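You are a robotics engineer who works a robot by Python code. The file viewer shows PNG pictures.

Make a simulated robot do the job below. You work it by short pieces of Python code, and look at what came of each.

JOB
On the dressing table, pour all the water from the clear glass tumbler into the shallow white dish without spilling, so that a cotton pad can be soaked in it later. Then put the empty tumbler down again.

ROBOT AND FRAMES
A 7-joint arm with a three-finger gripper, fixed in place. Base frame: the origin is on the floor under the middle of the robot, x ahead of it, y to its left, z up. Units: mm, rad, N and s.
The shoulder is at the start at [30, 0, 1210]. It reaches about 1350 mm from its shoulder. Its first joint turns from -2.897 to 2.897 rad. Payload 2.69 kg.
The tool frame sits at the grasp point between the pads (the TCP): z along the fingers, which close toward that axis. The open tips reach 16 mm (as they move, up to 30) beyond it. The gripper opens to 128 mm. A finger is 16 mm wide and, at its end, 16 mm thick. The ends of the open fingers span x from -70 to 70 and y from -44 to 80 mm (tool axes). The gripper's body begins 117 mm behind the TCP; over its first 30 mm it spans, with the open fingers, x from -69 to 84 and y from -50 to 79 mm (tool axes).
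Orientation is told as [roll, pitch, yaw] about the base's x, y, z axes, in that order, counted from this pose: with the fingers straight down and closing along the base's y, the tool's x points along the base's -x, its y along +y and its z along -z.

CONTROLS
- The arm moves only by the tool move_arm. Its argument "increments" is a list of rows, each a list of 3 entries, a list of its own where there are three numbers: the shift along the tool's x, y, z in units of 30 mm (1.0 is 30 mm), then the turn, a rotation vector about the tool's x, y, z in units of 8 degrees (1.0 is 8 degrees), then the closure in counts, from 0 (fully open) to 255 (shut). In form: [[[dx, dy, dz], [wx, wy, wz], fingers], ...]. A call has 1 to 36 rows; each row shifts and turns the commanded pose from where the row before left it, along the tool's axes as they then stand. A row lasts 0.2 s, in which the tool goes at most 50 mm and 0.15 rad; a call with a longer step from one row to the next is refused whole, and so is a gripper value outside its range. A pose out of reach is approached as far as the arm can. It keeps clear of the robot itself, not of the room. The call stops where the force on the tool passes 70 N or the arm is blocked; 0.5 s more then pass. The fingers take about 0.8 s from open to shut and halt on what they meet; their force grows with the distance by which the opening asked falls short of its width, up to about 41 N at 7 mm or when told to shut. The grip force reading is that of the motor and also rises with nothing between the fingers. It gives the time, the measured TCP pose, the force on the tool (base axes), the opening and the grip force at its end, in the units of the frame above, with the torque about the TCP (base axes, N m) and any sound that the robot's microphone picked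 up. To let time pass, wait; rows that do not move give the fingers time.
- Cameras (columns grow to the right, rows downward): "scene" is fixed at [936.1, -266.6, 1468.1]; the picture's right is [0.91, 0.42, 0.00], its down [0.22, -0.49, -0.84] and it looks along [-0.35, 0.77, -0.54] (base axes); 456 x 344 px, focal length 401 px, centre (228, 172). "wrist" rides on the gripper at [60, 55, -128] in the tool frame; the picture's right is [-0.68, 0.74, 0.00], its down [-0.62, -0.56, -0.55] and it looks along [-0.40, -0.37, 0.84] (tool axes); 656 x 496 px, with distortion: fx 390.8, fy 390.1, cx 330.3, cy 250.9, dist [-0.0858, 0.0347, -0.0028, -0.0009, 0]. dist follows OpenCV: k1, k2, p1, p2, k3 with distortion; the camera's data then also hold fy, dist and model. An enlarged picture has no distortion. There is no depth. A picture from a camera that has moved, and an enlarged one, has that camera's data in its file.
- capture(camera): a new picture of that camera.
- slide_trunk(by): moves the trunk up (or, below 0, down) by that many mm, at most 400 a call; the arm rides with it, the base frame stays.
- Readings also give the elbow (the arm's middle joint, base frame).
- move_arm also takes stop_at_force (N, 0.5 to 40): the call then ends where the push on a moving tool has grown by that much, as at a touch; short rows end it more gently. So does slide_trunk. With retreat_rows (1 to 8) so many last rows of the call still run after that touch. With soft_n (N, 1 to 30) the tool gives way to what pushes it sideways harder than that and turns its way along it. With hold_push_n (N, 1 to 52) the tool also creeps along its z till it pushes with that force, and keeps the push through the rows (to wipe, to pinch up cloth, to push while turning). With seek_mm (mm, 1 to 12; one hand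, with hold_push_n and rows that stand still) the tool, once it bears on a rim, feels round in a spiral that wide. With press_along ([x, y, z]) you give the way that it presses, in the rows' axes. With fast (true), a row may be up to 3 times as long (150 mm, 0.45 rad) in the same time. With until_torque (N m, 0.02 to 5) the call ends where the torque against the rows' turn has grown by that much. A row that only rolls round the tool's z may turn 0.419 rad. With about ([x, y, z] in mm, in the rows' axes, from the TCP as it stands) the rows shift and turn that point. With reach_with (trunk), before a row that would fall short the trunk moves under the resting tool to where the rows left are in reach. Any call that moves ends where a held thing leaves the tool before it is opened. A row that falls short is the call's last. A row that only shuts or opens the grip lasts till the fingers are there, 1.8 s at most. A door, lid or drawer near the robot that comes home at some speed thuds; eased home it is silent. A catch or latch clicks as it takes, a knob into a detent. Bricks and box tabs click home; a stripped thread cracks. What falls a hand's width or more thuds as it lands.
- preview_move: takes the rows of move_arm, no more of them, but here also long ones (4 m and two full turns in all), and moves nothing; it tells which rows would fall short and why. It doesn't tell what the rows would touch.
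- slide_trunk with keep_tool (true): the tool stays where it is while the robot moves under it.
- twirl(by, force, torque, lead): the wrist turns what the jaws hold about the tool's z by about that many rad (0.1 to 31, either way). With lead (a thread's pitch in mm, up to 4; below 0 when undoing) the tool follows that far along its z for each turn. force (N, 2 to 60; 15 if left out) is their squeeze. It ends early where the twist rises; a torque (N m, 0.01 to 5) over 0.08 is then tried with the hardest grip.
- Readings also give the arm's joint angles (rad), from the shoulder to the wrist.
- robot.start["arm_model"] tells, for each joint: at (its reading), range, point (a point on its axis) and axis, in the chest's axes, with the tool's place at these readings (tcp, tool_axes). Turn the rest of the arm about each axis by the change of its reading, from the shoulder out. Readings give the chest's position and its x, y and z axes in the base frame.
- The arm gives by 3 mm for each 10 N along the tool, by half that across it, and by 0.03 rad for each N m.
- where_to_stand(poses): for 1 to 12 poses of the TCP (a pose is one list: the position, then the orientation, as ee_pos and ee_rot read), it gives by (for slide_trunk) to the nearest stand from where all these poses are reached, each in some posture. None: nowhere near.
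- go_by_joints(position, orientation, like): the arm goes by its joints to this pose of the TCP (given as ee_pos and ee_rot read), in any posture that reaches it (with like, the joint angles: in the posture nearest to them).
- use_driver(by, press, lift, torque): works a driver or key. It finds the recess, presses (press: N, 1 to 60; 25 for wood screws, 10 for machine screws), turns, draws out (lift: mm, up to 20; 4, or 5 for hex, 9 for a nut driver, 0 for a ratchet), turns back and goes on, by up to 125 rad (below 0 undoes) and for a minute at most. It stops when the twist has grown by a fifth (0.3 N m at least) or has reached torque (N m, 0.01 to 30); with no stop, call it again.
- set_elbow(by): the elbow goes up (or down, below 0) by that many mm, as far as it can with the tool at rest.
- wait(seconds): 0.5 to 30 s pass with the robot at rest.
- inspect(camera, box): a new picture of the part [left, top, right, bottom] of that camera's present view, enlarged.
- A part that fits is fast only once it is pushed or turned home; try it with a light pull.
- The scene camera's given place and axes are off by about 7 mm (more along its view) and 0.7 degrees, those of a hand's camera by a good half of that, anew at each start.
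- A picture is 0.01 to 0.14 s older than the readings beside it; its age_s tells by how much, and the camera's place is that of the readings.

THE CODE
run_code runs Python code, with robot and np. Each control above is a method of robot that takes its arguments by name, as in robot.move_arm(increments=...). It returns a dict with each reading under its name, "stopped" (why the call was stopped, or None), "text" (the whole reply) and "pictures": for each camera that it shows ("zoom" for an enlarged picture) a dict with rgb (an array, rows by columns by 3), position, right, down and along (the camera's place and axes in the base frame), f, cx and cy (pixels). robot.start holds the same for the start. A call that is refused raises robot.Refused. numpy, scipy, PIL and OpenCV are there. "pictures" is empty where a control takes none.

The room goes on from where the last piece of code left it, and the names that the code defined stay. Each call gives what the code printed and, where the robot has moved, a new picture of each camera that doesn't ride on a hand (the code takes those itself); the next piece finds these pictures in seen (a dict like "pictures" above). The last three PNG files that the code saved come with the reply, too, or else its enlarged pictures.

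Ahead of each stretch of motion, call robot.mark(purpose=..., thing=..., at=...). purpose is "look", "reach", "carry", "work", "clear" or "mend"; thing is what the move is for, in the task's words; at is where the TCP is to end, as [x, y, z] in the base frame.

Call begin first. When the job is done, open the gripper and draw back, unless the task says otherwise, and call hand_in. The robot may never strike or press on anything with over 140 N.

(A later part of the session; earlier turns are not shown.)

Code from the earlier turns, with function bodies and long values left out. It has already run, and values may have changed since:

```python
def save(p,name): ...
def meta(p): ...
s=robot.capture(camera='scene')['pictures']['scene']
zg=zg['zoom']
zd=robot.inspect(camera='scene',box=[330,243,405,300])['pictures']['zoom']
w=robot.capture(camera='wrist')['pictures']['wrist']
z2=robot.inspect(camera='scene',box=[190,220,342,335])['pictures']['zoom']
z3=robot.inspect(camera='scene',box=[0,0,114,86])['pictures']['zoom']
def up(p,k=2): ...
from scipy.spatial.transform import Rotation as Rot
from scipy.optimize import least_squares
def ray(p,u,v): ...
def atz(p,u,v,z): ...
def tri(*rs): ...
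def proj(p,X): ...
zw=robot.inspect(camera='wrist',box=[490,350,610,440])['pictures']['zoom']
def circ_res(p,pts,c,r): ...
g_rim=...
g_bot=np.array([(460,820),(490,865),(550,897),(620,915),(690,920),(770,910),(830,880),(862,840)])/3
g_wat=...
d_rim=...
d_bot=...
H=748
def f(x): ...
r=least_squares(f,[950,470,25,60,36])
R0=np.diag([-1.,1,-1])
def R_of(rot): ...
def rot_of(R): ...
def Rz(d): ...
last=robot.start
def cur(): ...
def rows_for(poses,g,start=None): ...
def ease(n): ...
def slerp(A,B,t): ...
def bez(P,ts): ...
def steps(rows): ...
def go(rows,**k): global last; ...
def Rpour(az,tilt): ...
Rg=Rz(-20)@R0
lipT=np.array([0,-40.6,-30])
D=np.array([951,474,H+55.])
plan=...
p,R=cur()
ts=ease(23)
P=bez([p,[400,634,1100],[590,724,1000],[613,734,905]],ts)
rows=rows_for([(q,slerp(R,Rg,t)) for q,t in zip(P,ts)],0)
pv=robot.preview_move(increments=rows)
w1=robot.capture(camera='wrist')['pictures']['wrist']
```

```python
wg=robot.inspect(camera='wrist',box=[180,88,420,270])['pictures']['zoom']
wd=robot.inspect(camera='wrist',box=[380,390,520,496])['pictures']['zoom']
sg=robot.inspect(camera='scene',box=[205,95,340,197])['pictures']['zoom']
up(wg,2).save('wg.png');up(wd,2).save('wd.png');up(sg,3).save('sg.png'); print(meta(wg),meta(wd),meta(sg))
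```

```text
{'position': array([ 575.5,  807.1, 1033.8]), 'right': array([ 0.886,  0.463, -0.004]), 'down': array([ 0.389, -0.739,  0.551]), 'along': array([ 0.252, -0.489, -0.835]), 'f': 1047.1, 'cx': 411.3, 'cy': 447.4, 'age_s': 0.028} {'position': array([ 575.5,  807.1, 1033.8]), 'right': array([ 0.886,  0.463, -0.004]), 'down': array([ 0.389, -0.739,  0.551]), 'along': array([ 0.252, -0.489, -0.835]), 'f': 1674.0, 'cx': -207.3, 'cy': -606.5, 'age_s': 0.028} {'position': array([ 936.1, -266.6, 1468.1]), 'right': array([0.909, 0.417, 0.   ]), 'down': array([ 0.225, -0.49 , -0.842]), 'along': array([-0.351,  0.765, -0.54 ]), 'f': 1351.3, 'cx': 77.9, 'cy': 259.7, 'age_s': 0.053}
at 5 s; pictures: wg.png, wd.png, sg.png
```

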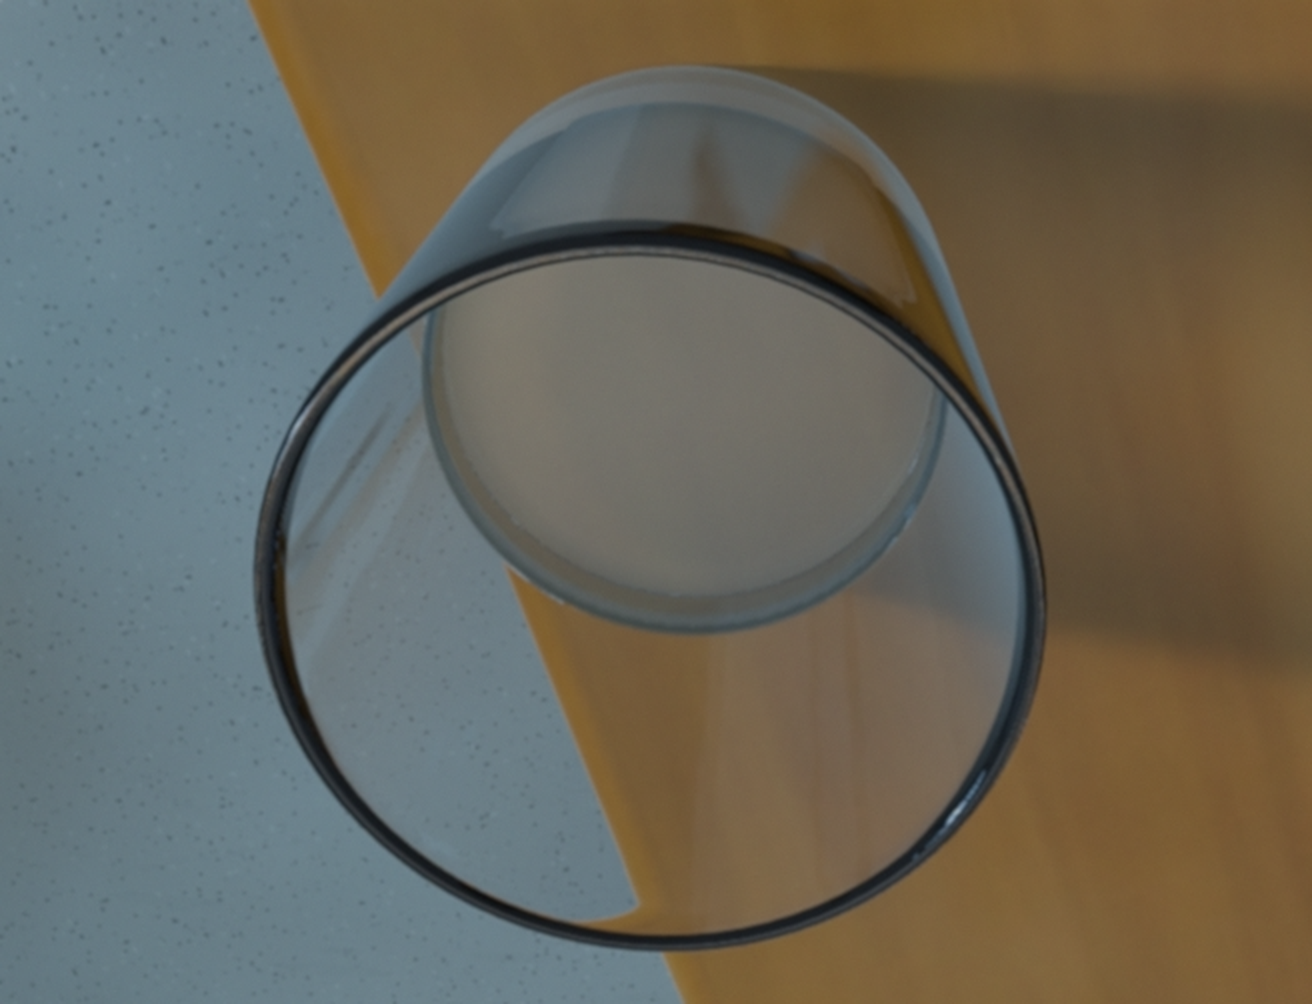

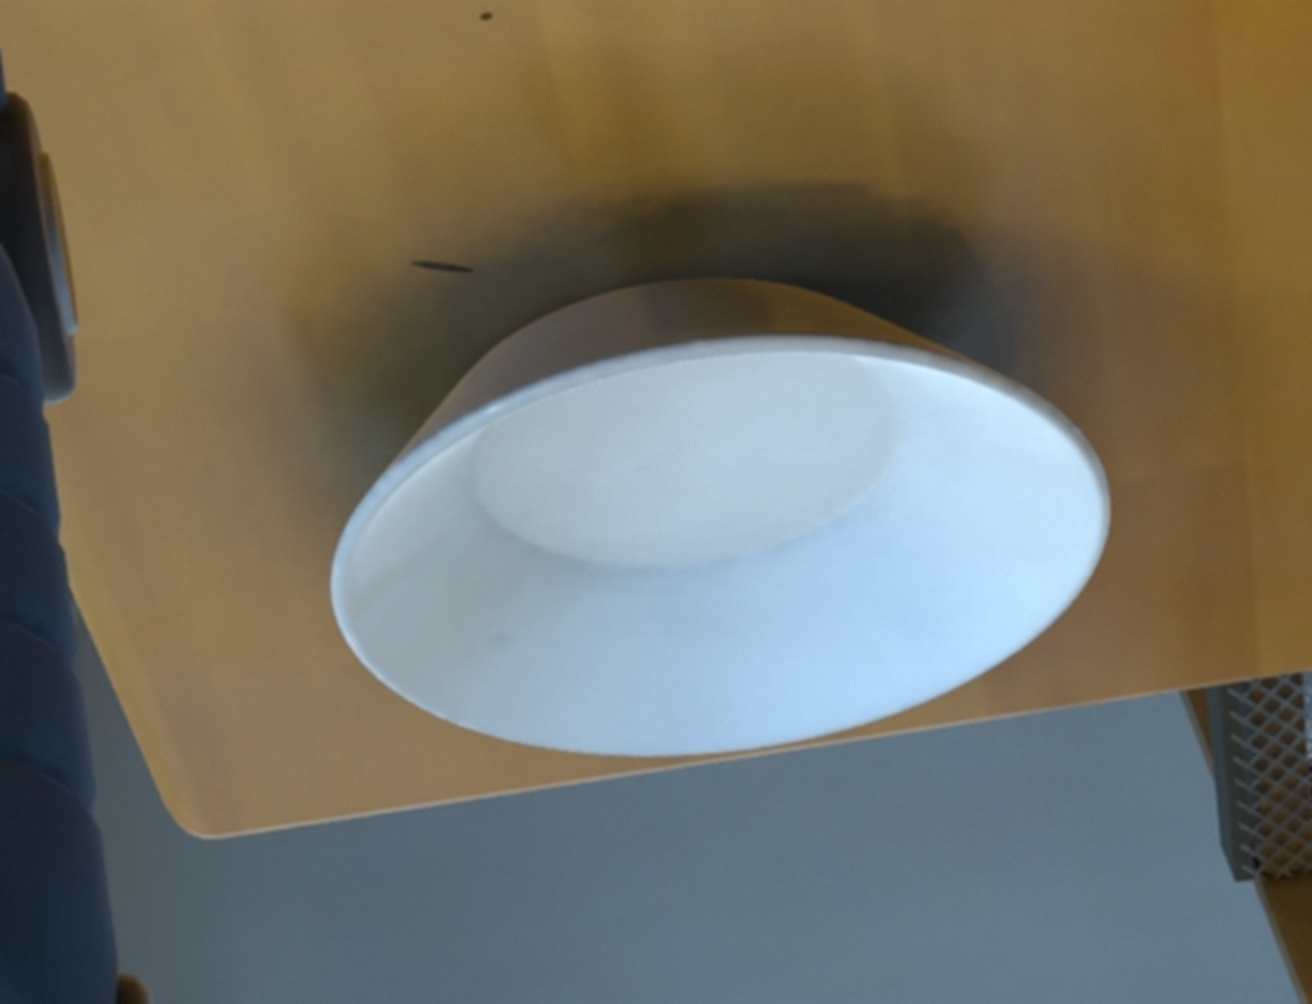

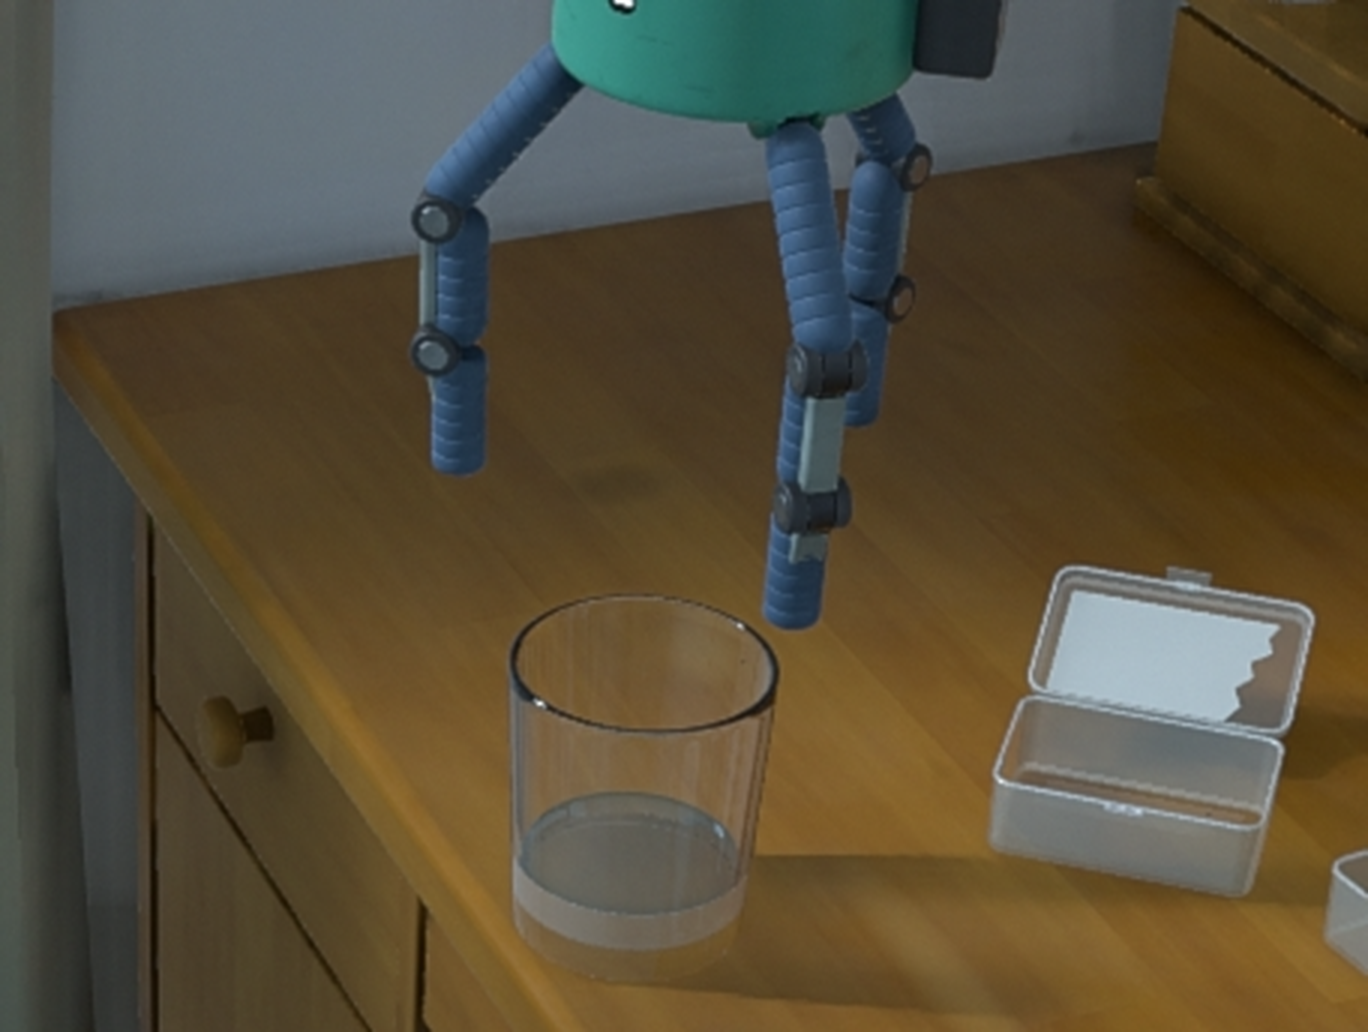

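```python
wg_rim=np.array([(254,590),(268,480),(310,395),(380,320),(470,268),(570,240),(660,236),(770,256),(870,300),(960,373),(1020,470),(1047,600),(1030,720),(980,815),(900,885),(790,936),(670,951),(560,939),(450,897),(350,817),(283,715)])/2
wg_wat=np.array([(422,370),(440,470),(500,560),(590,618),(690,634),(790,615),(870,565),(925,495),(948,420),(680,102),(580,122),(790,125)])/2
wd_rim=np.array([(331,585),(350,520),(410,450),(500,398),(620,357),(770,336),(900,345),(1000,375),(1075,425),(1110,505),(1085,580),(1010,655),(900,712),(780,745),(660,756),(530,745),(420,708),(355,650)])/2
wd_bot=np.array([(472,470),(490,515),(560,557),(660,570),(760,552),(850,508),(897,440),(885,385)])/2
zw_rim=np.array([(392,303),(402,272),(425,230),(460,201),(490,189),(402,328),(430,345),(465,352)])
p0,Rt0=np.array(robot.start['ee_pos']),R_of(robot.start['ee_rot']); p1,Rt1=cur()
def adj(p,dx,Rt=None):
    q=dict(p); t=dx[:3]; r=np.radians(dx[3:6])
    if Rt is not None: t=Rt@t; r=Rt@r
    M=Rot.from_rotvec(r).as_matrix(); q['position']=p['position']+t
    for k in('right','down','along'): q[k]=M@p[k]
    return q
tips=np.array([[62.35,-36,13],[-62.35,-36,13],[0,72,13]])
def pr(p,uv,X):
    o,d=ray(p,*uv); return list(np.cross(X-o,d))
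def F(x):
    cs,cw=x[:6],x[6:12]; Ht,gx,gy,gh,gr,gb,wh,wr,dx,dy,dh,dr,db,dbh,sx,sy=x[12:28]
    Zg,Zd,Sg,Z3,Z2=[adj(p,cs) for p in(zg,zd,sg,z3,z2)]; Wg,Wd,W1=[adj(p,cw,Rt1) for p in(wg,wd,w1)]; Zw=adj(zw,cw,Rt0)
    r=list(cs/np.array([5,5,5,.45,.45,.45]))+list(cw/np.array([2.5,2.5,2.5,.25,.25,.25]))
    A=np.array
    r+=circ_res(Zg,g_rim,A([gx,gy,Ht+gh]),gr)+circ_res(Zg,g_bot,A([gx,gy,Ht]),gb)+circ_res(Zg,g_wat,A([gx,gy,Ht+wh]),wr)
    r+=circ_res(Wg,wg_rim,A([gx,gy,Ht+gh]),gr)+circ_res(Wg,wg_wat,A([gx,gy,Ht+wh]),wr)
    r+=circ_res(Zd,d_rim,A([dx,dy,Ht+dh]),dr)+circ_res(Zd,d_bot,A([dx,dy,Ht+dbh]),db)
    r+=circ_res(Wd,wd_rim,A([dx,dy,Ht+dh]),dr)+circ_res(Wd,wd_bot,A([dx,dy,Ht+dbh]),db)
    r+=[v/4 for v in circ_res(Zw,zw_rim,A([dx,dy,Ht+dh]),dr)]
    r+=pr(Zd,(107/3,133/3),A([sx,sy,Ht]))+pr(Wd,(243,8),A([sx,sy,Ht]))
    for t,a,b,c in zip(tips,[(458,457),(792,610),(853,409)],[(170,1161-688),(460,1214-688),(558,1099-688)],[(948,228),(303,368),(712,697)]):
        r+=[v/1.5 for v in pr(Sg,A(a)/3,p1+Rt1@t)+pr(Z3,A(b)/2,p0+Rt0@t)+pr(W1,A(c)/2,p1+Rt1@t)]
    X=A([x[28],x[29],0]); r+=[v/4 for v in pr(Z2,((1226-912)/2,265),X)+pr(adj(w,cw,Rt0),(503,66.5),X)]
    return r
x0=np.r_[np.zeros(12),748,605,720,92,40,35,24,34,945,470,22,55,32,4,868,500,500,820]
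B=least_squares(F,x0); sd=np.sqrt(np.diag(np.linalg.inv(B.jac.T@B.jac)))
print(B.x[:12]); 
for n,v,e in zip('Ht,gx,gy,gh,gr,gb,wh,wr,dx,dy,dh,dr,db,dbh,sx,sy'.split(','),B.x[12:],sd[12:]): print(n,round(v,1),round(e,1))
print(np.std(B.fun),B.fun[-39:])
cs,cw=B.x[:6],B.x[6:12]; H=B.x[12]
W1=adj(w1,cw,Rt1)
for uv in [(376,0),(490,272),(680,700),(795,962)]: print('edge',atz(W1,uv[0]/2,uv[1]/2,H-4))
S=adj(s,cs)
for n,(u,v) in dict(box1a=(910,540),box1b=(988,549),box2a=(1010,570),box2b=(1062,603),box3a=(1095,640),box3b=(1172,672),pad=(1212,745),pad2=(1270,805)).items(): print(n,atz(S,u/3,v/3,H))
```

```text
[ -2.577   5.316  11.889  -1.699  -0.274   0.22  -23.43  -23.939  55.002
   1.575  -1.665  -2.986]
Ht 739.0 1.1
gx 617.1 0.7
gy 698.8 0.8
gh 95.2 0.7
gr 34.6 0.2
gb 30.9 0.6
wh 28.4 0.7
wr 31.4 0.2
dx 949.0 1.0
dy 462.4 1.3
dh 14.4 0.8
dr 53.9 0.2
db 31.0 0.2
dbh -1.0 0.8
sx 868.1 1.2
sy 518.8 1.5
8.44187116390498 [ -4.069  -1.515  -1.235   4.351   4.161   0.588  -9.138  -5.098  -2.453
  -0.493  -1.799  -2.386  29.897 -51.962  16.952  -9.056  -4.541  -3.058
  -0.56   -1.832  -2.476  21.139  47.578 -36.553 -10.742  -5.05   -3.738
  -2.037  -3.335  -2.789 -46.884  -4.402 -27.788   0.025   0.438   0.297
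   0.084  -0.548  -0.081]
edge [526.787 729.006 734.98 ]
edge [584.405 674.944 734.98 ]
edge [744.31  529.759 734.98 ]
edge [963.669 327.597 734.98 ]
box1a [709.644 778.663 738.98 ]
box1b [788.526 796.278 738.98 ]
box2a [817.394 769.117 738.98 ]
box2b [875.63  736.015 738.98 ]
box3a [914.312 691.879 738.98 ]
box3b [985.598 674.583 738.98 ]
pad [1027.185  591.804  738.98 ]
pad2 [1075.582  540.241  738.98 ]
at 5 s; pictures: none, as the robot has not moved
```

```python
def F(x):
    cs,cw=x[:6],x[6:12]; Ht,gx,gy,gh,gr,gb,wh,wr,dx,dy,dh,dr,db,dbh,sx,sy=x[12:28]
    Zg,Zd,Sg,Z3,Z2=[adj(p,cs) for p in(zg,zd,sg,z3,z2)]; Wg,Wd,W1=[adj(p,cw,Rt1) for p in(wg,wd,w1)]; Zw=adj(zw,cw,Rt0)
    r=list(cs/np.array([5,5,5,.45,.45,.45]))+list(cw/np.array([2.5,2.5,2.5,.25,.25,.25]))
    A=np.array
    r+=circ_res(Zg,g_rim,A([gx,gy,Ht+gh]),gr)+circ_res(Zg,g_bot,A([gx,gy,Ht]),gb)+circ_res(Zg,g_wat,A([gx,gy,Ht+wh]),wr)
    r+=circ_res(Wg,wg_rim,A([gx,gy,Ht+gh]),gr)+circ_res(Wg,wg_wat,A([gx,gy,Ht+wh]),wr)
    r+=circ_res(Zd,d_rim,A([dx,dy,Ht+dh]),dr)+circ_res(Zd,d_bot,A([dx,dy,Ht+dbh]),db)
    r+=circ_res(Wd,wd_rim,A([dx,dy,Ht+dh]),dr)+circ_res(Wd,wd_bot,A([dx,dy,Ht+dbh]),db)
    r+=[v/4 for v in circ_res(Zw,zw_rim,A([dx,dy,Ht+dh]),dr)]
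    r+=pr(Zd,(107/3,133/3),A([sx,sy,Ht]))+pr(Wd,(243,8),A([sx,sy,Ht]))
    for t,a,b,c in zip(tips,[(458,457),(792,610),(853,409)],[(170,1161-688),(460,1214-688),(558,1099-688)],[(303,368),(712,697),(948,228)]):
        r+=[v/1.5 for v in pr(Sg,A(a)/3,p1+Rt1@t)+pr(Z3,A(b)/2,p0+Rt0@t)+pr(W1,A(c)/2,p1+Rt1@t)]
    X=A([x[28],x[29],0]); r+=[v/4 for v in pr(Z2,((1226-912)/2,265),X)+pr(adj(w,cw,Rt0),(503,66.5),X)]
    return r
B=least_squares(F,x0); sd=np.sqrt(np.diag(np.linalg.inv(B.jac.T@B.jac)))
print(B.x[:12]); 
for n,v,e in zip('Ht,gx,gy,gh,gr,gb,wh,wr,dx,dy,dh,dr,db,dbh,sx,sy'.split(','),B.x[12:],sd[12:]): print(n,round(v,1),round(e,1))
print(np.std(B.fun),B.fun[-39:])
cs,cw=B.x[:6],B.x[6:12]; H=B.x[12]
W1=adj(w1,cw,Rt1)
for uv in [(376,0),(490,272),(680,700),(795,962)]: print('edge',atz(W1,uv[0]/2,uv[1]/2,H-4))
S=adj(s,cs)
for n,(u,v) in dict(box1a=(910,540),box1b=(988,549),box2a=(1010,570),box2b=(1062,603),box3a=(1095,640),box3b=(1172,672),pad=(1212,745),pad2=(1270,805)).items(): print(n,atz(S,u/3,v/3,H))
```

```text
[-8.857  0.234 -6.404  0.039 -0.424  0.448 -0.656  0.628  2.028 -0.379
 -0.501 -0.022]
Ht 750.5 1.1
gx 606.0 0.6
gy 717.2 0.8
gh 91.4 0.7
gr 39.7 0.2
gb 34.6 0.7
wh 23.7 0.7
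wr 33.9 0.2
dx 941.4 1.0
dy 462.1 1.3
dh 23.7 0.8
dr 54.6 0.2
db 31.1 0.2
dbh 7.9 0.8
sx 863.1 1.2
sy 523.4 1.5
0.6450292549456774 [-0.407 -0.055 -0.024  0.344  0.223  0.126  0.137  0.036 -0.031  0.04
  0.169  0.259  0.398 -0.799  0.398  0.125 -0.039 -0.123  0.248  0.385
  0.236 -0.035  0.207 -0.213  0.34  -0.089 -0.34   0.098  0.256  0.389
 -0.695 -0.085 -0.305 -0.804  0.02   0.248  0.671 -0.222  0.21 ]
edge [498.905 767.281 746.477]
edge [562.786 702.135 746.477]
edge [733.659 533.502 746.477]
edge [952.987 313.709 746.477]
box1a [700.413 796.883 750.477]
box1b [779.235 815.97  750.477]
box2a [808.431 787.741 750.477]
box2b [866.997 753.595 750.477]
box3a [905.932 707.9   750.477]
box3b [977.203 690.457 750.477]
pad [1018.766  605.058  750.477]
pad2 [1066.866  552.308  750.477]
at 5 s; pictures: none, as the robot has not moved
```

```python
G=np.array([606,717.2,820.]); Dc=np.array([941.4,462.1])
robot.mark(purpose='reach',thing='clear glass tumbler',at=G.tolist())
p,R=cur(); ts=ease(8)
P=bez([p,[606,717.2,885],[606,717.2,865],G],ts)
rows=rows_for([(q,slerp(R,Rg,t)) for q,t in zip(P,ts)],[0,0,0,0,5,12,20,28]); print(steps(rows))
go(rows)
f_free=np.array(last['contact_force'])
if last['stopped'] is None and np.linalg.norm(f_free)<5:
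    go([[[0,0,0],[0,0,0],c] for c in (60,85,105,135,135)])
w2=robot.capture(camera='wrist')['pictures']['wrist']; up(w2,2).save('w2.png')
sg2=robot.inspect(camera='scene',box=[215,115,325,198])['pictures']['zoom']; up(sg2,3).save('sg.png')
```

```text
(np.float64(17.329138450241892), np.float64(0.055251522462092195))
time_s: 7.4
ee_pos: [605.5, 718.1, 821.2]
ee_rot: [0.001, 0.002, -0.351]
contact_force: [-0.7, 0.5, 0.7]
wrist_torque: [0.0, 0.03, 0.02]
finger_gap: 114.2
grasp_force: 0.2
joint angles: [-0.894, 0.827, 0.709, 0.658, 0.003, 0.948, 1.243]
elbow: [330.3, 374.3, 1360.3]
joints allow a turn about the tool's z of: [1.745, -4.189]
trunk travel left (down, up): [-157.0, 193.0]
chest position: [0.4, 0.4, 1209.9]
chest axes: [[1.0, 0.0004, -0.0001], [-0.0004, 1.0, -0.0001], [0.0001, 0.0001, 1.0]]
time_s: 9.5
ee_pos: [605.6, 717.9, 821.3]
ee_rot: [0.001, 0.002, -0.351]
contact_force: [-0.8, -1.8, 0.8]
mean force: [-0.12, -0.7, 0.46]
wrist_torque: [0.07, -0.02, 0.01]
finger_gap: 75.9
grasp_force: 40.0
joint angles: [-0.894, 0.827, 0.709, 0.656, 0.003, 0.948, 1.243]
elbow: [330.3, 374.3, 1360.3]
joints allow a turn about the tool's z of: [1.745, -4.189]
trunk travel left (down, up): [-157.0, 193.0]
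chest position: [0.4, 0.3, 1209.9]
chest axes: [[1.0, 0.0004, -0.0001], [-0.0004, 1.0, -0.0001], [0.0001, 0.0001, 1.0]]
at 10 s; pictures: scene, w2.png, sg.png
```

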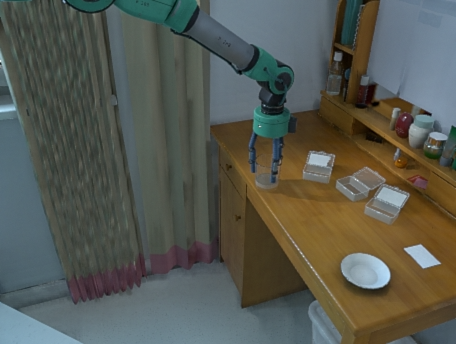

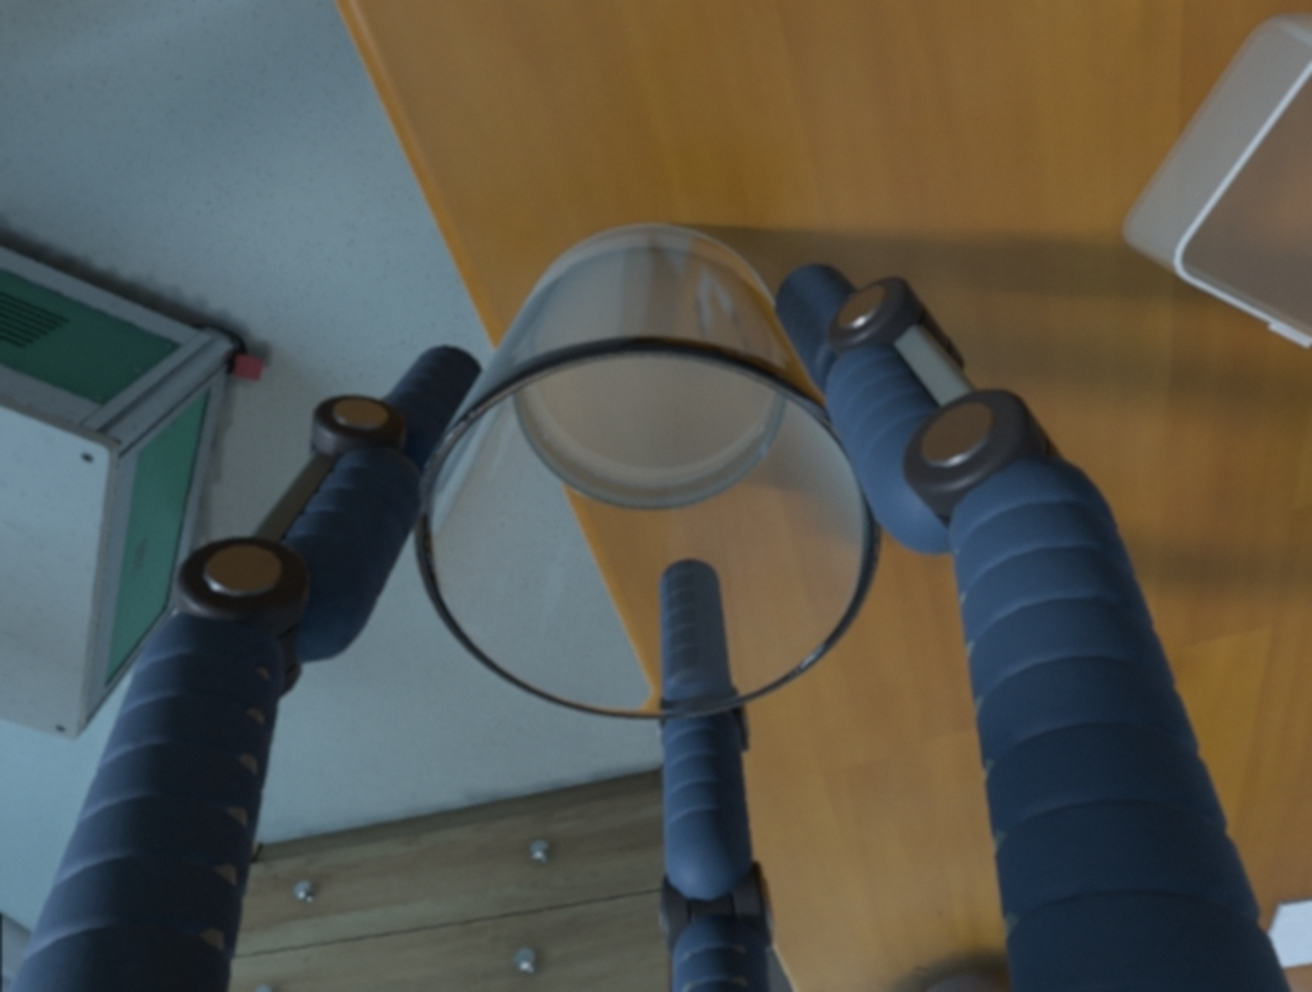

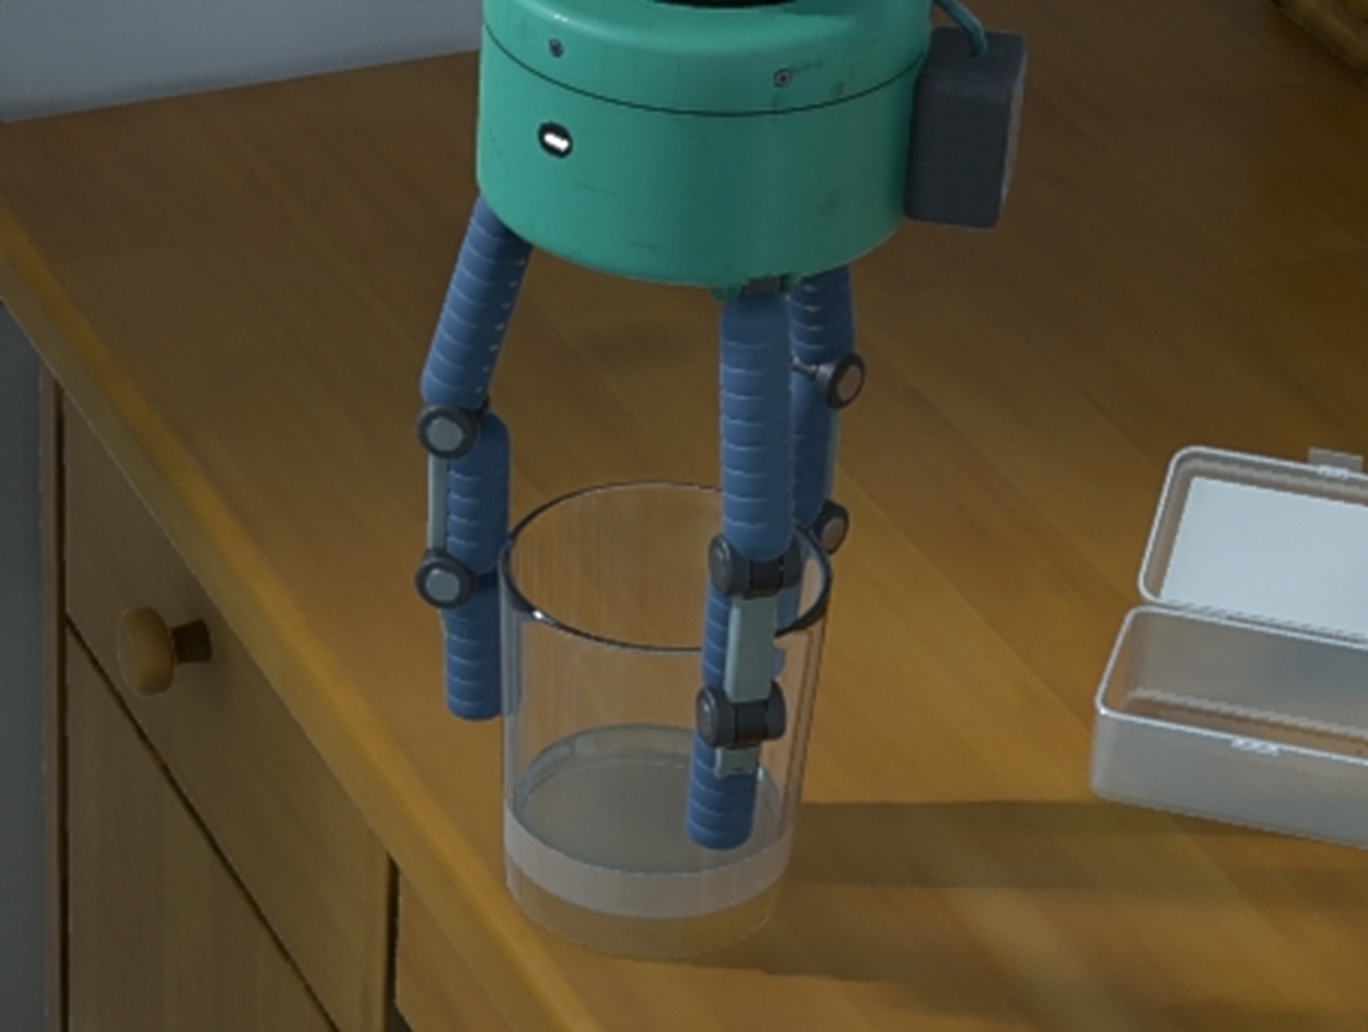

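```python
pg,Rgr=cur(); zr=pg[2]-(H+91.4); zb=pg[2]-H
lipT=np.array([0,-39.7,zr]); print(lipT,zb)
# retained volume against tilt
xs=np.arange(-40,40,.5); hs=np.arange(12,91.4,.5); X,Y,Z=np.meshgrid(xs,xs,hs,indexing='ij')
ins=X**2+Y**2<(33.2+(Z-12)/79.4*4.3)**2
print('water',(ins&(Z<23.7)).sum()*.125/1000)
for t in range(55,91,5):
    a=np.radians(t); print(t,round((ins&((Z-91.4)*np.cos(a)+(Y+37.5)*np.sin(a)<0)).sum()*.125/1000,1),end='; ')
an=np.linspace(0,2*np.pi,72,endpoint=False)
def ring(r,z,c=(0,0)): return np.c_[c[0]+r*np.cos(an),c[1]+r*np.sin(an),np.full(72,z)]
glass=np.vstack([ring(39.7-5.1*u,zr+91.4*u) for u in np.linspace(0,1,25)])
body=np.vstack([ring(52,z) for z in np.arange(-117,-330,-4)])
fing=np.vstack([ring(rr,z,(rc*np.cos(a),rc*np.sin(a))) for a in np.radians([90,210,330]) for z,rc,rr in [(30,46,10),(15,46,10),(0,50,14),(-15,52,16),(-30,52,15),(-50,54,16),(-70,52,14),(-95,46,12)]])
nrm=np.array([.705,.709]); dish=np.vstack([ring(r,z,Dc) for r,z in((54.6,775),(48,770),(40,765),(31,759))])
from scipy.spatial import cKDTree
kd=cKDTree(dish)
def clear(p,R):
    out=[]
    for S_ in(glass,fing,body):
        W=S_@R.T+p; e=np.maximum(0,894.5-W[:,:2]@nrm); dz=W[:,2]-H
        out+=[np.where(e>0,np.hypot(e,np.maximum(dz,0)),dz).min(),kd.query(W)[0].min()]
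    return np.round(out)
from scipy.interpolate import PchipInterpolator as PI
AZ=40; hv=np.array([np.cos(np.radians(AZ)),np.sin(np.radians(AZ))])
tk=[45,60,70,80,90,97,105]; lz=PI(tk,[84,60,50,43,41,45,56]); ls=PI(tk,[18,18,17,15,12,9,6])
def pour_pose(t):
    R=Rpour(AZ,t); return np.r_[Dc+hv*ls(t),H+lz(t)]-R@lipT,R
print()
for t in range(45,106,5): print(t,pour_pose(t)[0],clear(*pour_pose(t)))
pe,Re=pour_pose(45); n=26; ts=ease(n)
P=bez([pg,pg+[0,0,75],pg+[30,-15,85],[850,570,900],pe+[-20,10,30],pe],ts)
def sm(u): u=np.clip(u,0,1); return u*u*(3-2*u)
carry=[]
for i,(q,t) in enumerate(zip(P,ts)):
    u=(i+1)/n; carry.append((q,Rpour(69.9+(AZ-69.9)*sm((u-.1)/.75),45*sm((u-.42)/.58))))
for q,Q in carry: print(q.round(),round(np.degrees(np.arccos(-Q[2,2]))),clear(q,Q))
rows=rows_for(carry,135); print(steps(rows))
print(robot.preview_move(increments=rows_for(carry+[pour_pose(t) for t in (55,65,75,85,95,105)],135))['text'])
```

```text
[  0.    -39.7   -20.577] 70.82340593982747
water 42.339
55 106.0; 60 81.1; 65 58.9; 70 39.7; 75 23.4; 80 10.4; 85 1.5; 90 0.0; 
45 [987.839 501.067 847.999] [ 23.  20.  53.  32. 143. 119.]
50 [986.812 500.205 842.431] [ 20.  18.  47.  29. 127. 103.]
55 [985.544 499.141 837.933] [ 18.  17.  43.  27. 112.  88.]
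60 [984.046 497.884 834.57 ] [19. 15. 41. 26. 98. 75.]
65 [982.072 496.228 832.275] [21. 14. 39. 22. 84. 63.]
70 [979.636 494.184 830.745] [24. 14. 39. 19. 71. 52.]
75 [976.856 491.851 829.358] [27. 13. 39. 17. 59. 43.]
80 [973.695 489.199 829.   ] [32. 14. 40. 16. 48. 36.]
85 [970.206 486.272 829.843] [39. 16. 39. 15. 38. 32.]
90 [966.355 483.04  831.177] [41. 19. 38. 14. 29. 30.]
95 [962.004 479.389 835.21 ] [43. 25. 38. 13. 22. 31.]
100 [957.636 475.724 841.296] [48. 34. 39. 16. 17. 31.]
105 [953.351 472.128 850.149] [56. 45. 41. 19. 15. 30.]
[606. 718. 823.] 0 [  2. 331.  43. 308. 190. 356.]
[606. 718. 828.] 0 [  7. 331.  48. 309. 195. 359.]
[606. 717. 837.] 0 [ 16. 331.  57. 310. 204. 362.]
[609. 716. 849.] 0 [ 28. 329.  68. 311. 215. 366.]
[615. 713. 862.] 0 [ 41. 323.  82. 307. 229. 367.]
[627. 706. 874.] 0 [ 53. 310.  93. 297. 240. 363.]
[643. 696. 882.] 0 [ 61. 292. 102. 281. 249. 353.]
[662. 685. 888.] 0 [ 66. 271. 107. 262. 254. 340.]
[684. 672. 891.] 0 [ 70. 247. 111. 240. 258. 324.]
[707. 659. 893.] 0 [ 72. 222. 113. 217. 260. 308.]
[731. 645. 894.] 0 [ 73. 195. 113. 193. 260. 292.]
[756. 630. 894.] 1 [ 72. 168. 113. 169. 260. 276.]
[782. 615. 893.] 2 [ 70. 141. 111. 145. 257. 261.]
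[807. 601. 892.] 5 [ 68. 114. 109. 122. 253. 248.]
[832. 586. 890.] 8 [ 64.  89. 105. 101. 248. 236.]
[856. 573. 887.] 12 [ 60.  67. 100.  84. 240. 225.]
[879. 560. 884.] 16 [ 56.  49.  95.  73. 232. 214.]
[901. 547. 880.] 20 [ 51.  35.  90.  66. 221. 201.]
[921. 536. 876.] 25 [ 47.  26.  85.  63. 210. 188.]
[939. 527. 872.] 29 [ 43.  20.  79.  60. 198. 175.]
[954. 518. 868.] 33 [ 39.  17.  74.  53. 186. 162.]
[967. 512. 863.] 37 [ 35.  18.  68.  44. 174. 150.]
[977. 507. 858.] 40 [ 31.  20.  63.  39. 163. 138.]
[983. 503. 853.] 43 [ 27.  21.  58.  35. 153. 128.]
[987. 502. 849.] 44 [ 24.  20.  54.  33. 146. 122.]
[988. 501. 848.] 45 [ 23.  20.  53.  32. 143. 119.]
(np.float64(29.324746835481264), np.float64(4.6984657795149305))
every row is in reach
at 10 s; pictures: scene
```

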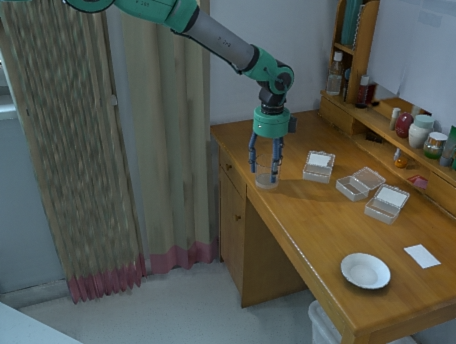

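```python
robot.mark(purpose='carry',thing='clear glass tumbler',at=pe.round().tolist())
go(rows)
w3=robot.capture(camera='wrist')['pictures']['wrist']; up(w3,2).save('w2.png')
sp=robot.inspect(camera='scene',box=[300,195,440,301])['pictures']['zoom']
from PIL import ImageDraw
def overlay(p,pa,k,name):
    im=up(p,k); d=ImageDraw.Draw(im); q,Q=cur()
    lip=q+Q@lipT
    for pts,c in((ring(39.7,zr)[::3]@Q.T+q,'red'),(ring(34.6,zb)[::3]@Q.T+q,'red'),(ring(54.6,774.2,Dc)[::3],'lime'),(np.array([[lip[0],lip[1],z] for z in np.linspace(lip[2],758,8)]),'yellow')):
        for u,v in proj(pa,pts)*k: d.ellipse([u-2,v-2,u+2,v+2],fill=c)
    im.save(name)
overlay(sp,adj(sp,cs),3,'sg.png'); overlay(w3,adj(w3,cw,cur()[1]),2,'w2.png')
```

```text
time_s: 15.2
ee_pos: [987.2, 501.0, 846.9]
ee_rot: [0.791, -0.001, -0.87]
contact_force: [-0.1, 0.0, -3.2]
wrist_torque: [-0.05, 0.1, 0.0]
finger_gap: 75.9
grasp_force: 40.3
joint angles: [-0.433, 0.752, 1.077, 0.349, 0.784, 0.267, 0.616]
elbow: [432.7, 184.7, 1301.0]
joints allow a turn about the tool's z of: [3.491, -3.84]
trunk travel left (down, up): [-157.0, 193.0]
chest position: [0.5, 0.4, 1209.9]
chest axes: [[1.0, 0.0004, -0.0002], [-0.0004, 1.0, -0.0001], [0.0002, 0.0001, 1.0]]
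at 15 s; pictures: scene, sg.png, w2.png
```

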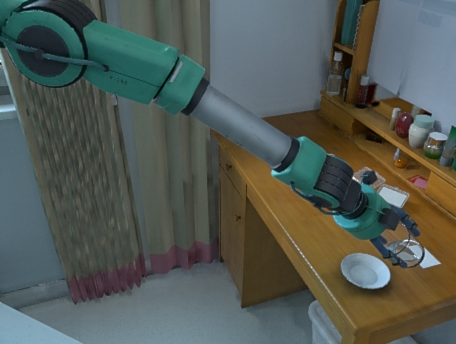

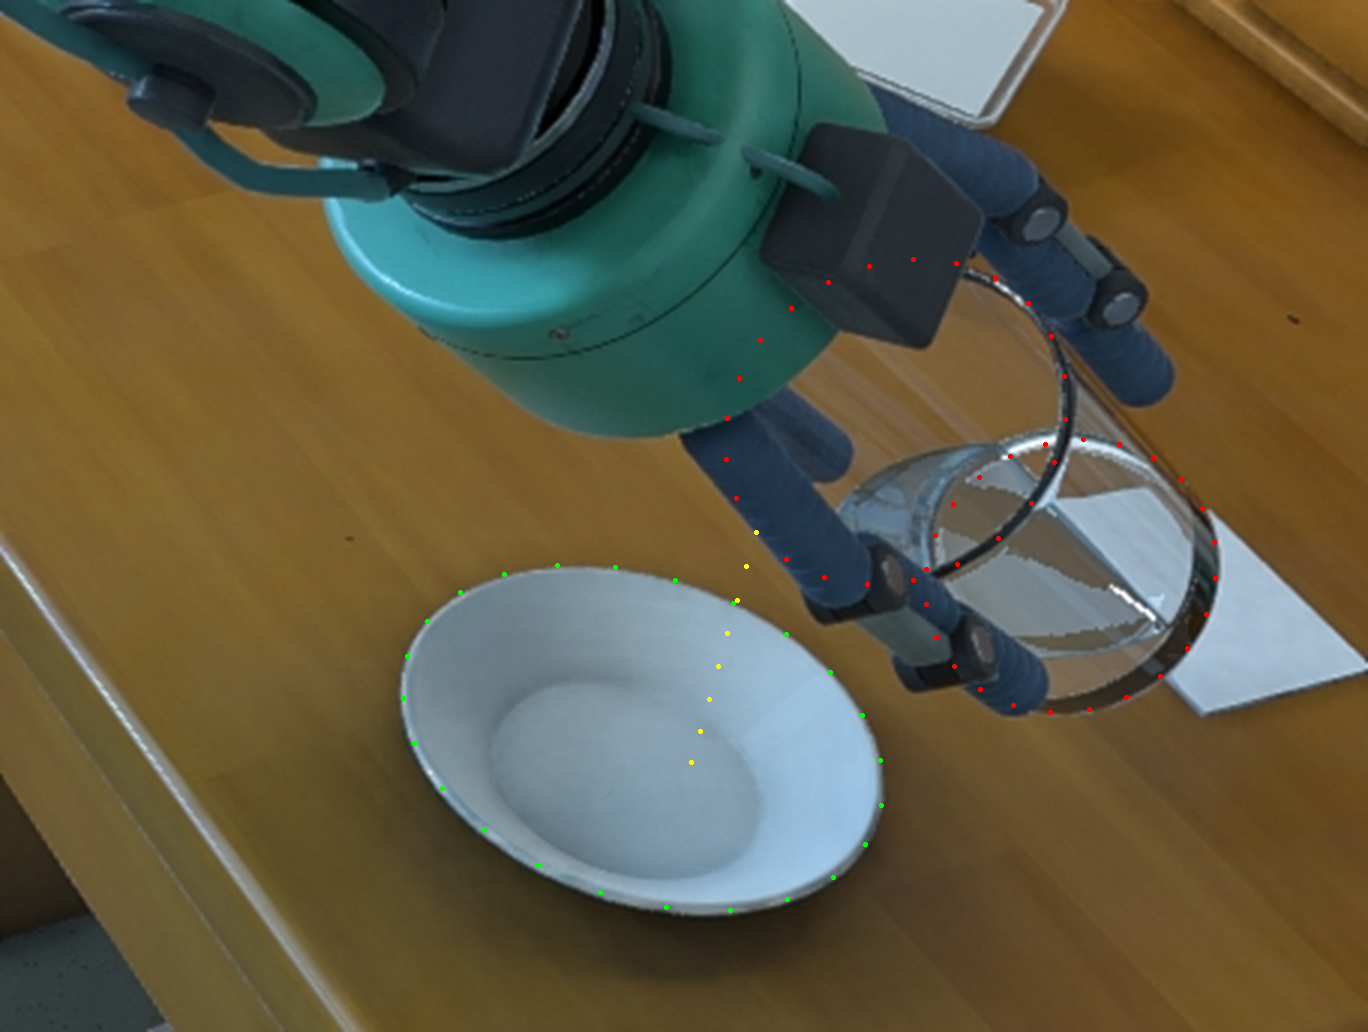

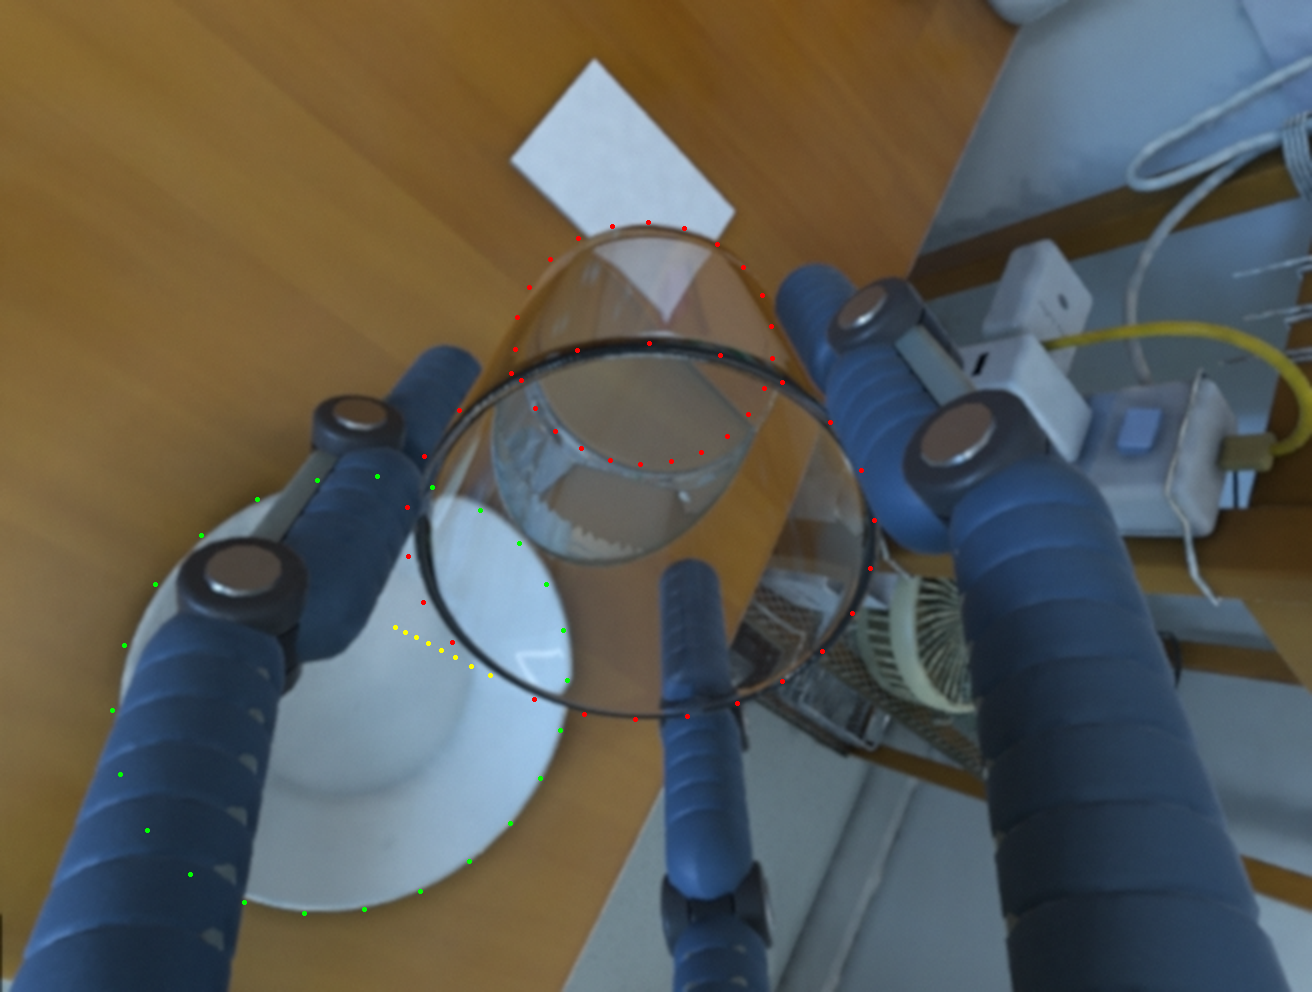

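```python
am=robot.start['arm_model']
def fk(q):
    M=np.eye(3);t=np.zeros(3)
    for i in range(7):
        a=np.array(am['axis'][i]);pt=np.array(am['point'][i]);Q=Rot.from_rotvec(a/np.linalg.norm(a)*(q[i]-am['at'][i])).as_matrix()
        t=t+M@(pt-Q@pt);M=M@Q
    return M@np.array(am['tcp'])+t+np.array(last['chest position']),M@np.array(am['tool_axes']).T
print(fk(last['joint angles'])[0])
def ik(q,p,R):
    q=np.array(q,float)
    def e(q):
        a,A=fk(q);return np.r_[(p-a)/500,Rot.from_matrix(R@A.T).as_rotvec()]
    for _ in range(20):
        e0=e(q);J=np.array([(e(q+1e-5*np.eye(7)[i])-e0)/1e-5 for i in range(7)]).T;q-=np.linalg.pinv(J)@e0*.7
    return q
def pour_pose(t):
    az=40+6*sm((t-45)/40); hv=np.array([np.cos(np.radians(az)),np.sin(np.radians(az))])
    R=Rpour(az,t); return np.r_[Dc+hv*ls(t),H+lz(t)]-R@lipT,R
q=last['joint angles']
for t in range(45,106,4): q=ik(q,*pour_pose(t)); print(t,q,clear(*pour_pose(t)))
T1=PI([0,2,10,14,34,36],[45,47.5,65,68.5,83,84])(np.arange(1,37)); T2=PI([0,2,8,18,20],[84,85.2,91,103,104])(np.arange(1,21))
rows=rows_for([pour_pose(t) for t in T1],135); print(steps(rows),robot.preview_move(increments=rows)['text'])
print(robot.preview_move(increments=rows_for([pour_pose(t) for t in np.linspace(46,104,36)],135))['text'])
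```

```text
[987.857 500.318 847.266]
45 [-0.434  0.754  1.064  0.362  0.771  0.268  0.629] [ 23.  20.  53.  32. 143. 119.]
49 [-0.429  0.739  1.222  0.188  0.925  0.256  0.481] [ 20.  19.  48.  29. 130. 106.]
53 [-0.424  0.756  1.363 -0.014  1.055  0.261  0.356] [ 19.  17.  45.  27. 118.  94.]
57 [-0.417  0.808  1.471 -0.22   1.168  0.276  0.248] [ 18.  16.  42.  26. 106.  83.]
61 [-0.41   0.89   1.539 -0.418  1.273  0.297  0.149] [19. 15. 40. 25. 95. 73.]
65 [-0.402  0.993  1.571 -0.599  1.373  0.321  0.056] [21. 14. 39. 22. 84. 63.]
69 [-0.394  1.11   1.57  -0.755  1.47   0.348 -0.032] [23. 14. 39. 20. 74. 54.]
73 [-0.386  1.233  1.54  -0.884  1.566  0.376 -0.116] [26. 13. 39. 18. 64. 46.]
77 [-0.38   1.356  1.487 -0.987  1.662  0.403 -0.197] [29. 13. 40. 16. 54. 40.]
81 [-0.374  1.474  1.418 -1.064  1.757  0.428 -0.275] [33. 14. 40. 16. 46. 35.]
85 [-0.37   1.587  1.336 -1.12   1.855  0.451 -0.354] [39. 16. 39. 15. 38. 32.]
89 [-0.367  1.692  1.245 -1.155  1.958  0.473 -0.437] [41. 18. 38. 14. 30. 30.]
93 [-0.365  1.784  1.154 -1.172  2.061  0.501 -0.522] [42. 22. 37. 13. 24. 30.]
97 [-0.363  1.861  1.07  -1.175  2.164  0.534 -0.607] [45. 28. 38. 14. 20. 31.]
101 [-0.363  1.922  0.995 -1.165  2.264  0.575 -0.69 ] [49. 36. 40. 16. 16. 31.]
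105 [-0.363  1.968  0.932 -1.148  2.357  0.622 -0.768] [56. 45. 41. 19. 15. 30.]
(np.float64(2.3860318812810384), np.float64(2.6372625154965017)) every row is in reach
every row is in reach
at 15 s; pictures: scene
```

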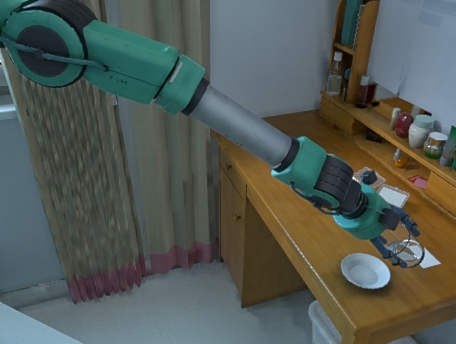

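```python
T1=PI([0,2,10,14,22],[45,47.5,65,68.5,74.5])(np.arange(1,23))
robot.mark(purpose='work',thing='pour the water from the tumbler into the white dish',at=pour_pose(104)[0].round().tolist())
go(rows_for([pour_pose(t) for t in T1],135,start=pour_pose(45)))
def look():
    global w3,sp
    w3=robot.capture(camera='wrist')['pictures']['wrist']; sp=robot.inspect(camera='scene',box=[300,195,440,301])['pictures']['zoom']
    up(sp,3).save('sg.png'); overlay(w3,adj(w3,cw,cur()[1]),2,'w2.png')
    q,Q=cur(); print('lip',q+Q@lipT,'tilt',np.degrees(np.arccos(-Q[2,2])))
look(); print(pour_pose(74.5)[0])
```

```text
time_s: 20.0
ee_pos: [973.1, 493.1, 827.7]
ee_rot: [1.302, -0.004, -0.783]
contact_force: [0.0, 0.5, -2.4]
wrist_torque: [-0.06, 0.09, 0.0]
finger_gap: 75.9
grasp_force: 41.1
joint angles: [-0.38, 0.833, 1.408, 0.023, 2.33, 0.553, -0.956]
elbow: [394.9, 147.4, 1192.3]
joints allow a turn about the tool's z of: [4.189, -1.92]
trunk travel left (down, up): [-157.0, 193.0]
chest position: [0.7, 0.7, 1213.7]
chest axes: [[1.0, 0.0004, -0.0002], [-0.0004, 1.0, -0.0001], [0.0002, 0.0001, 1.0]]
lip [951.762 471.473 794.89 ] tilt 74.59923118862666
[974.416 495.089 829.483]
at 22 s; pictures: scene, sg.png, w2.png
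```

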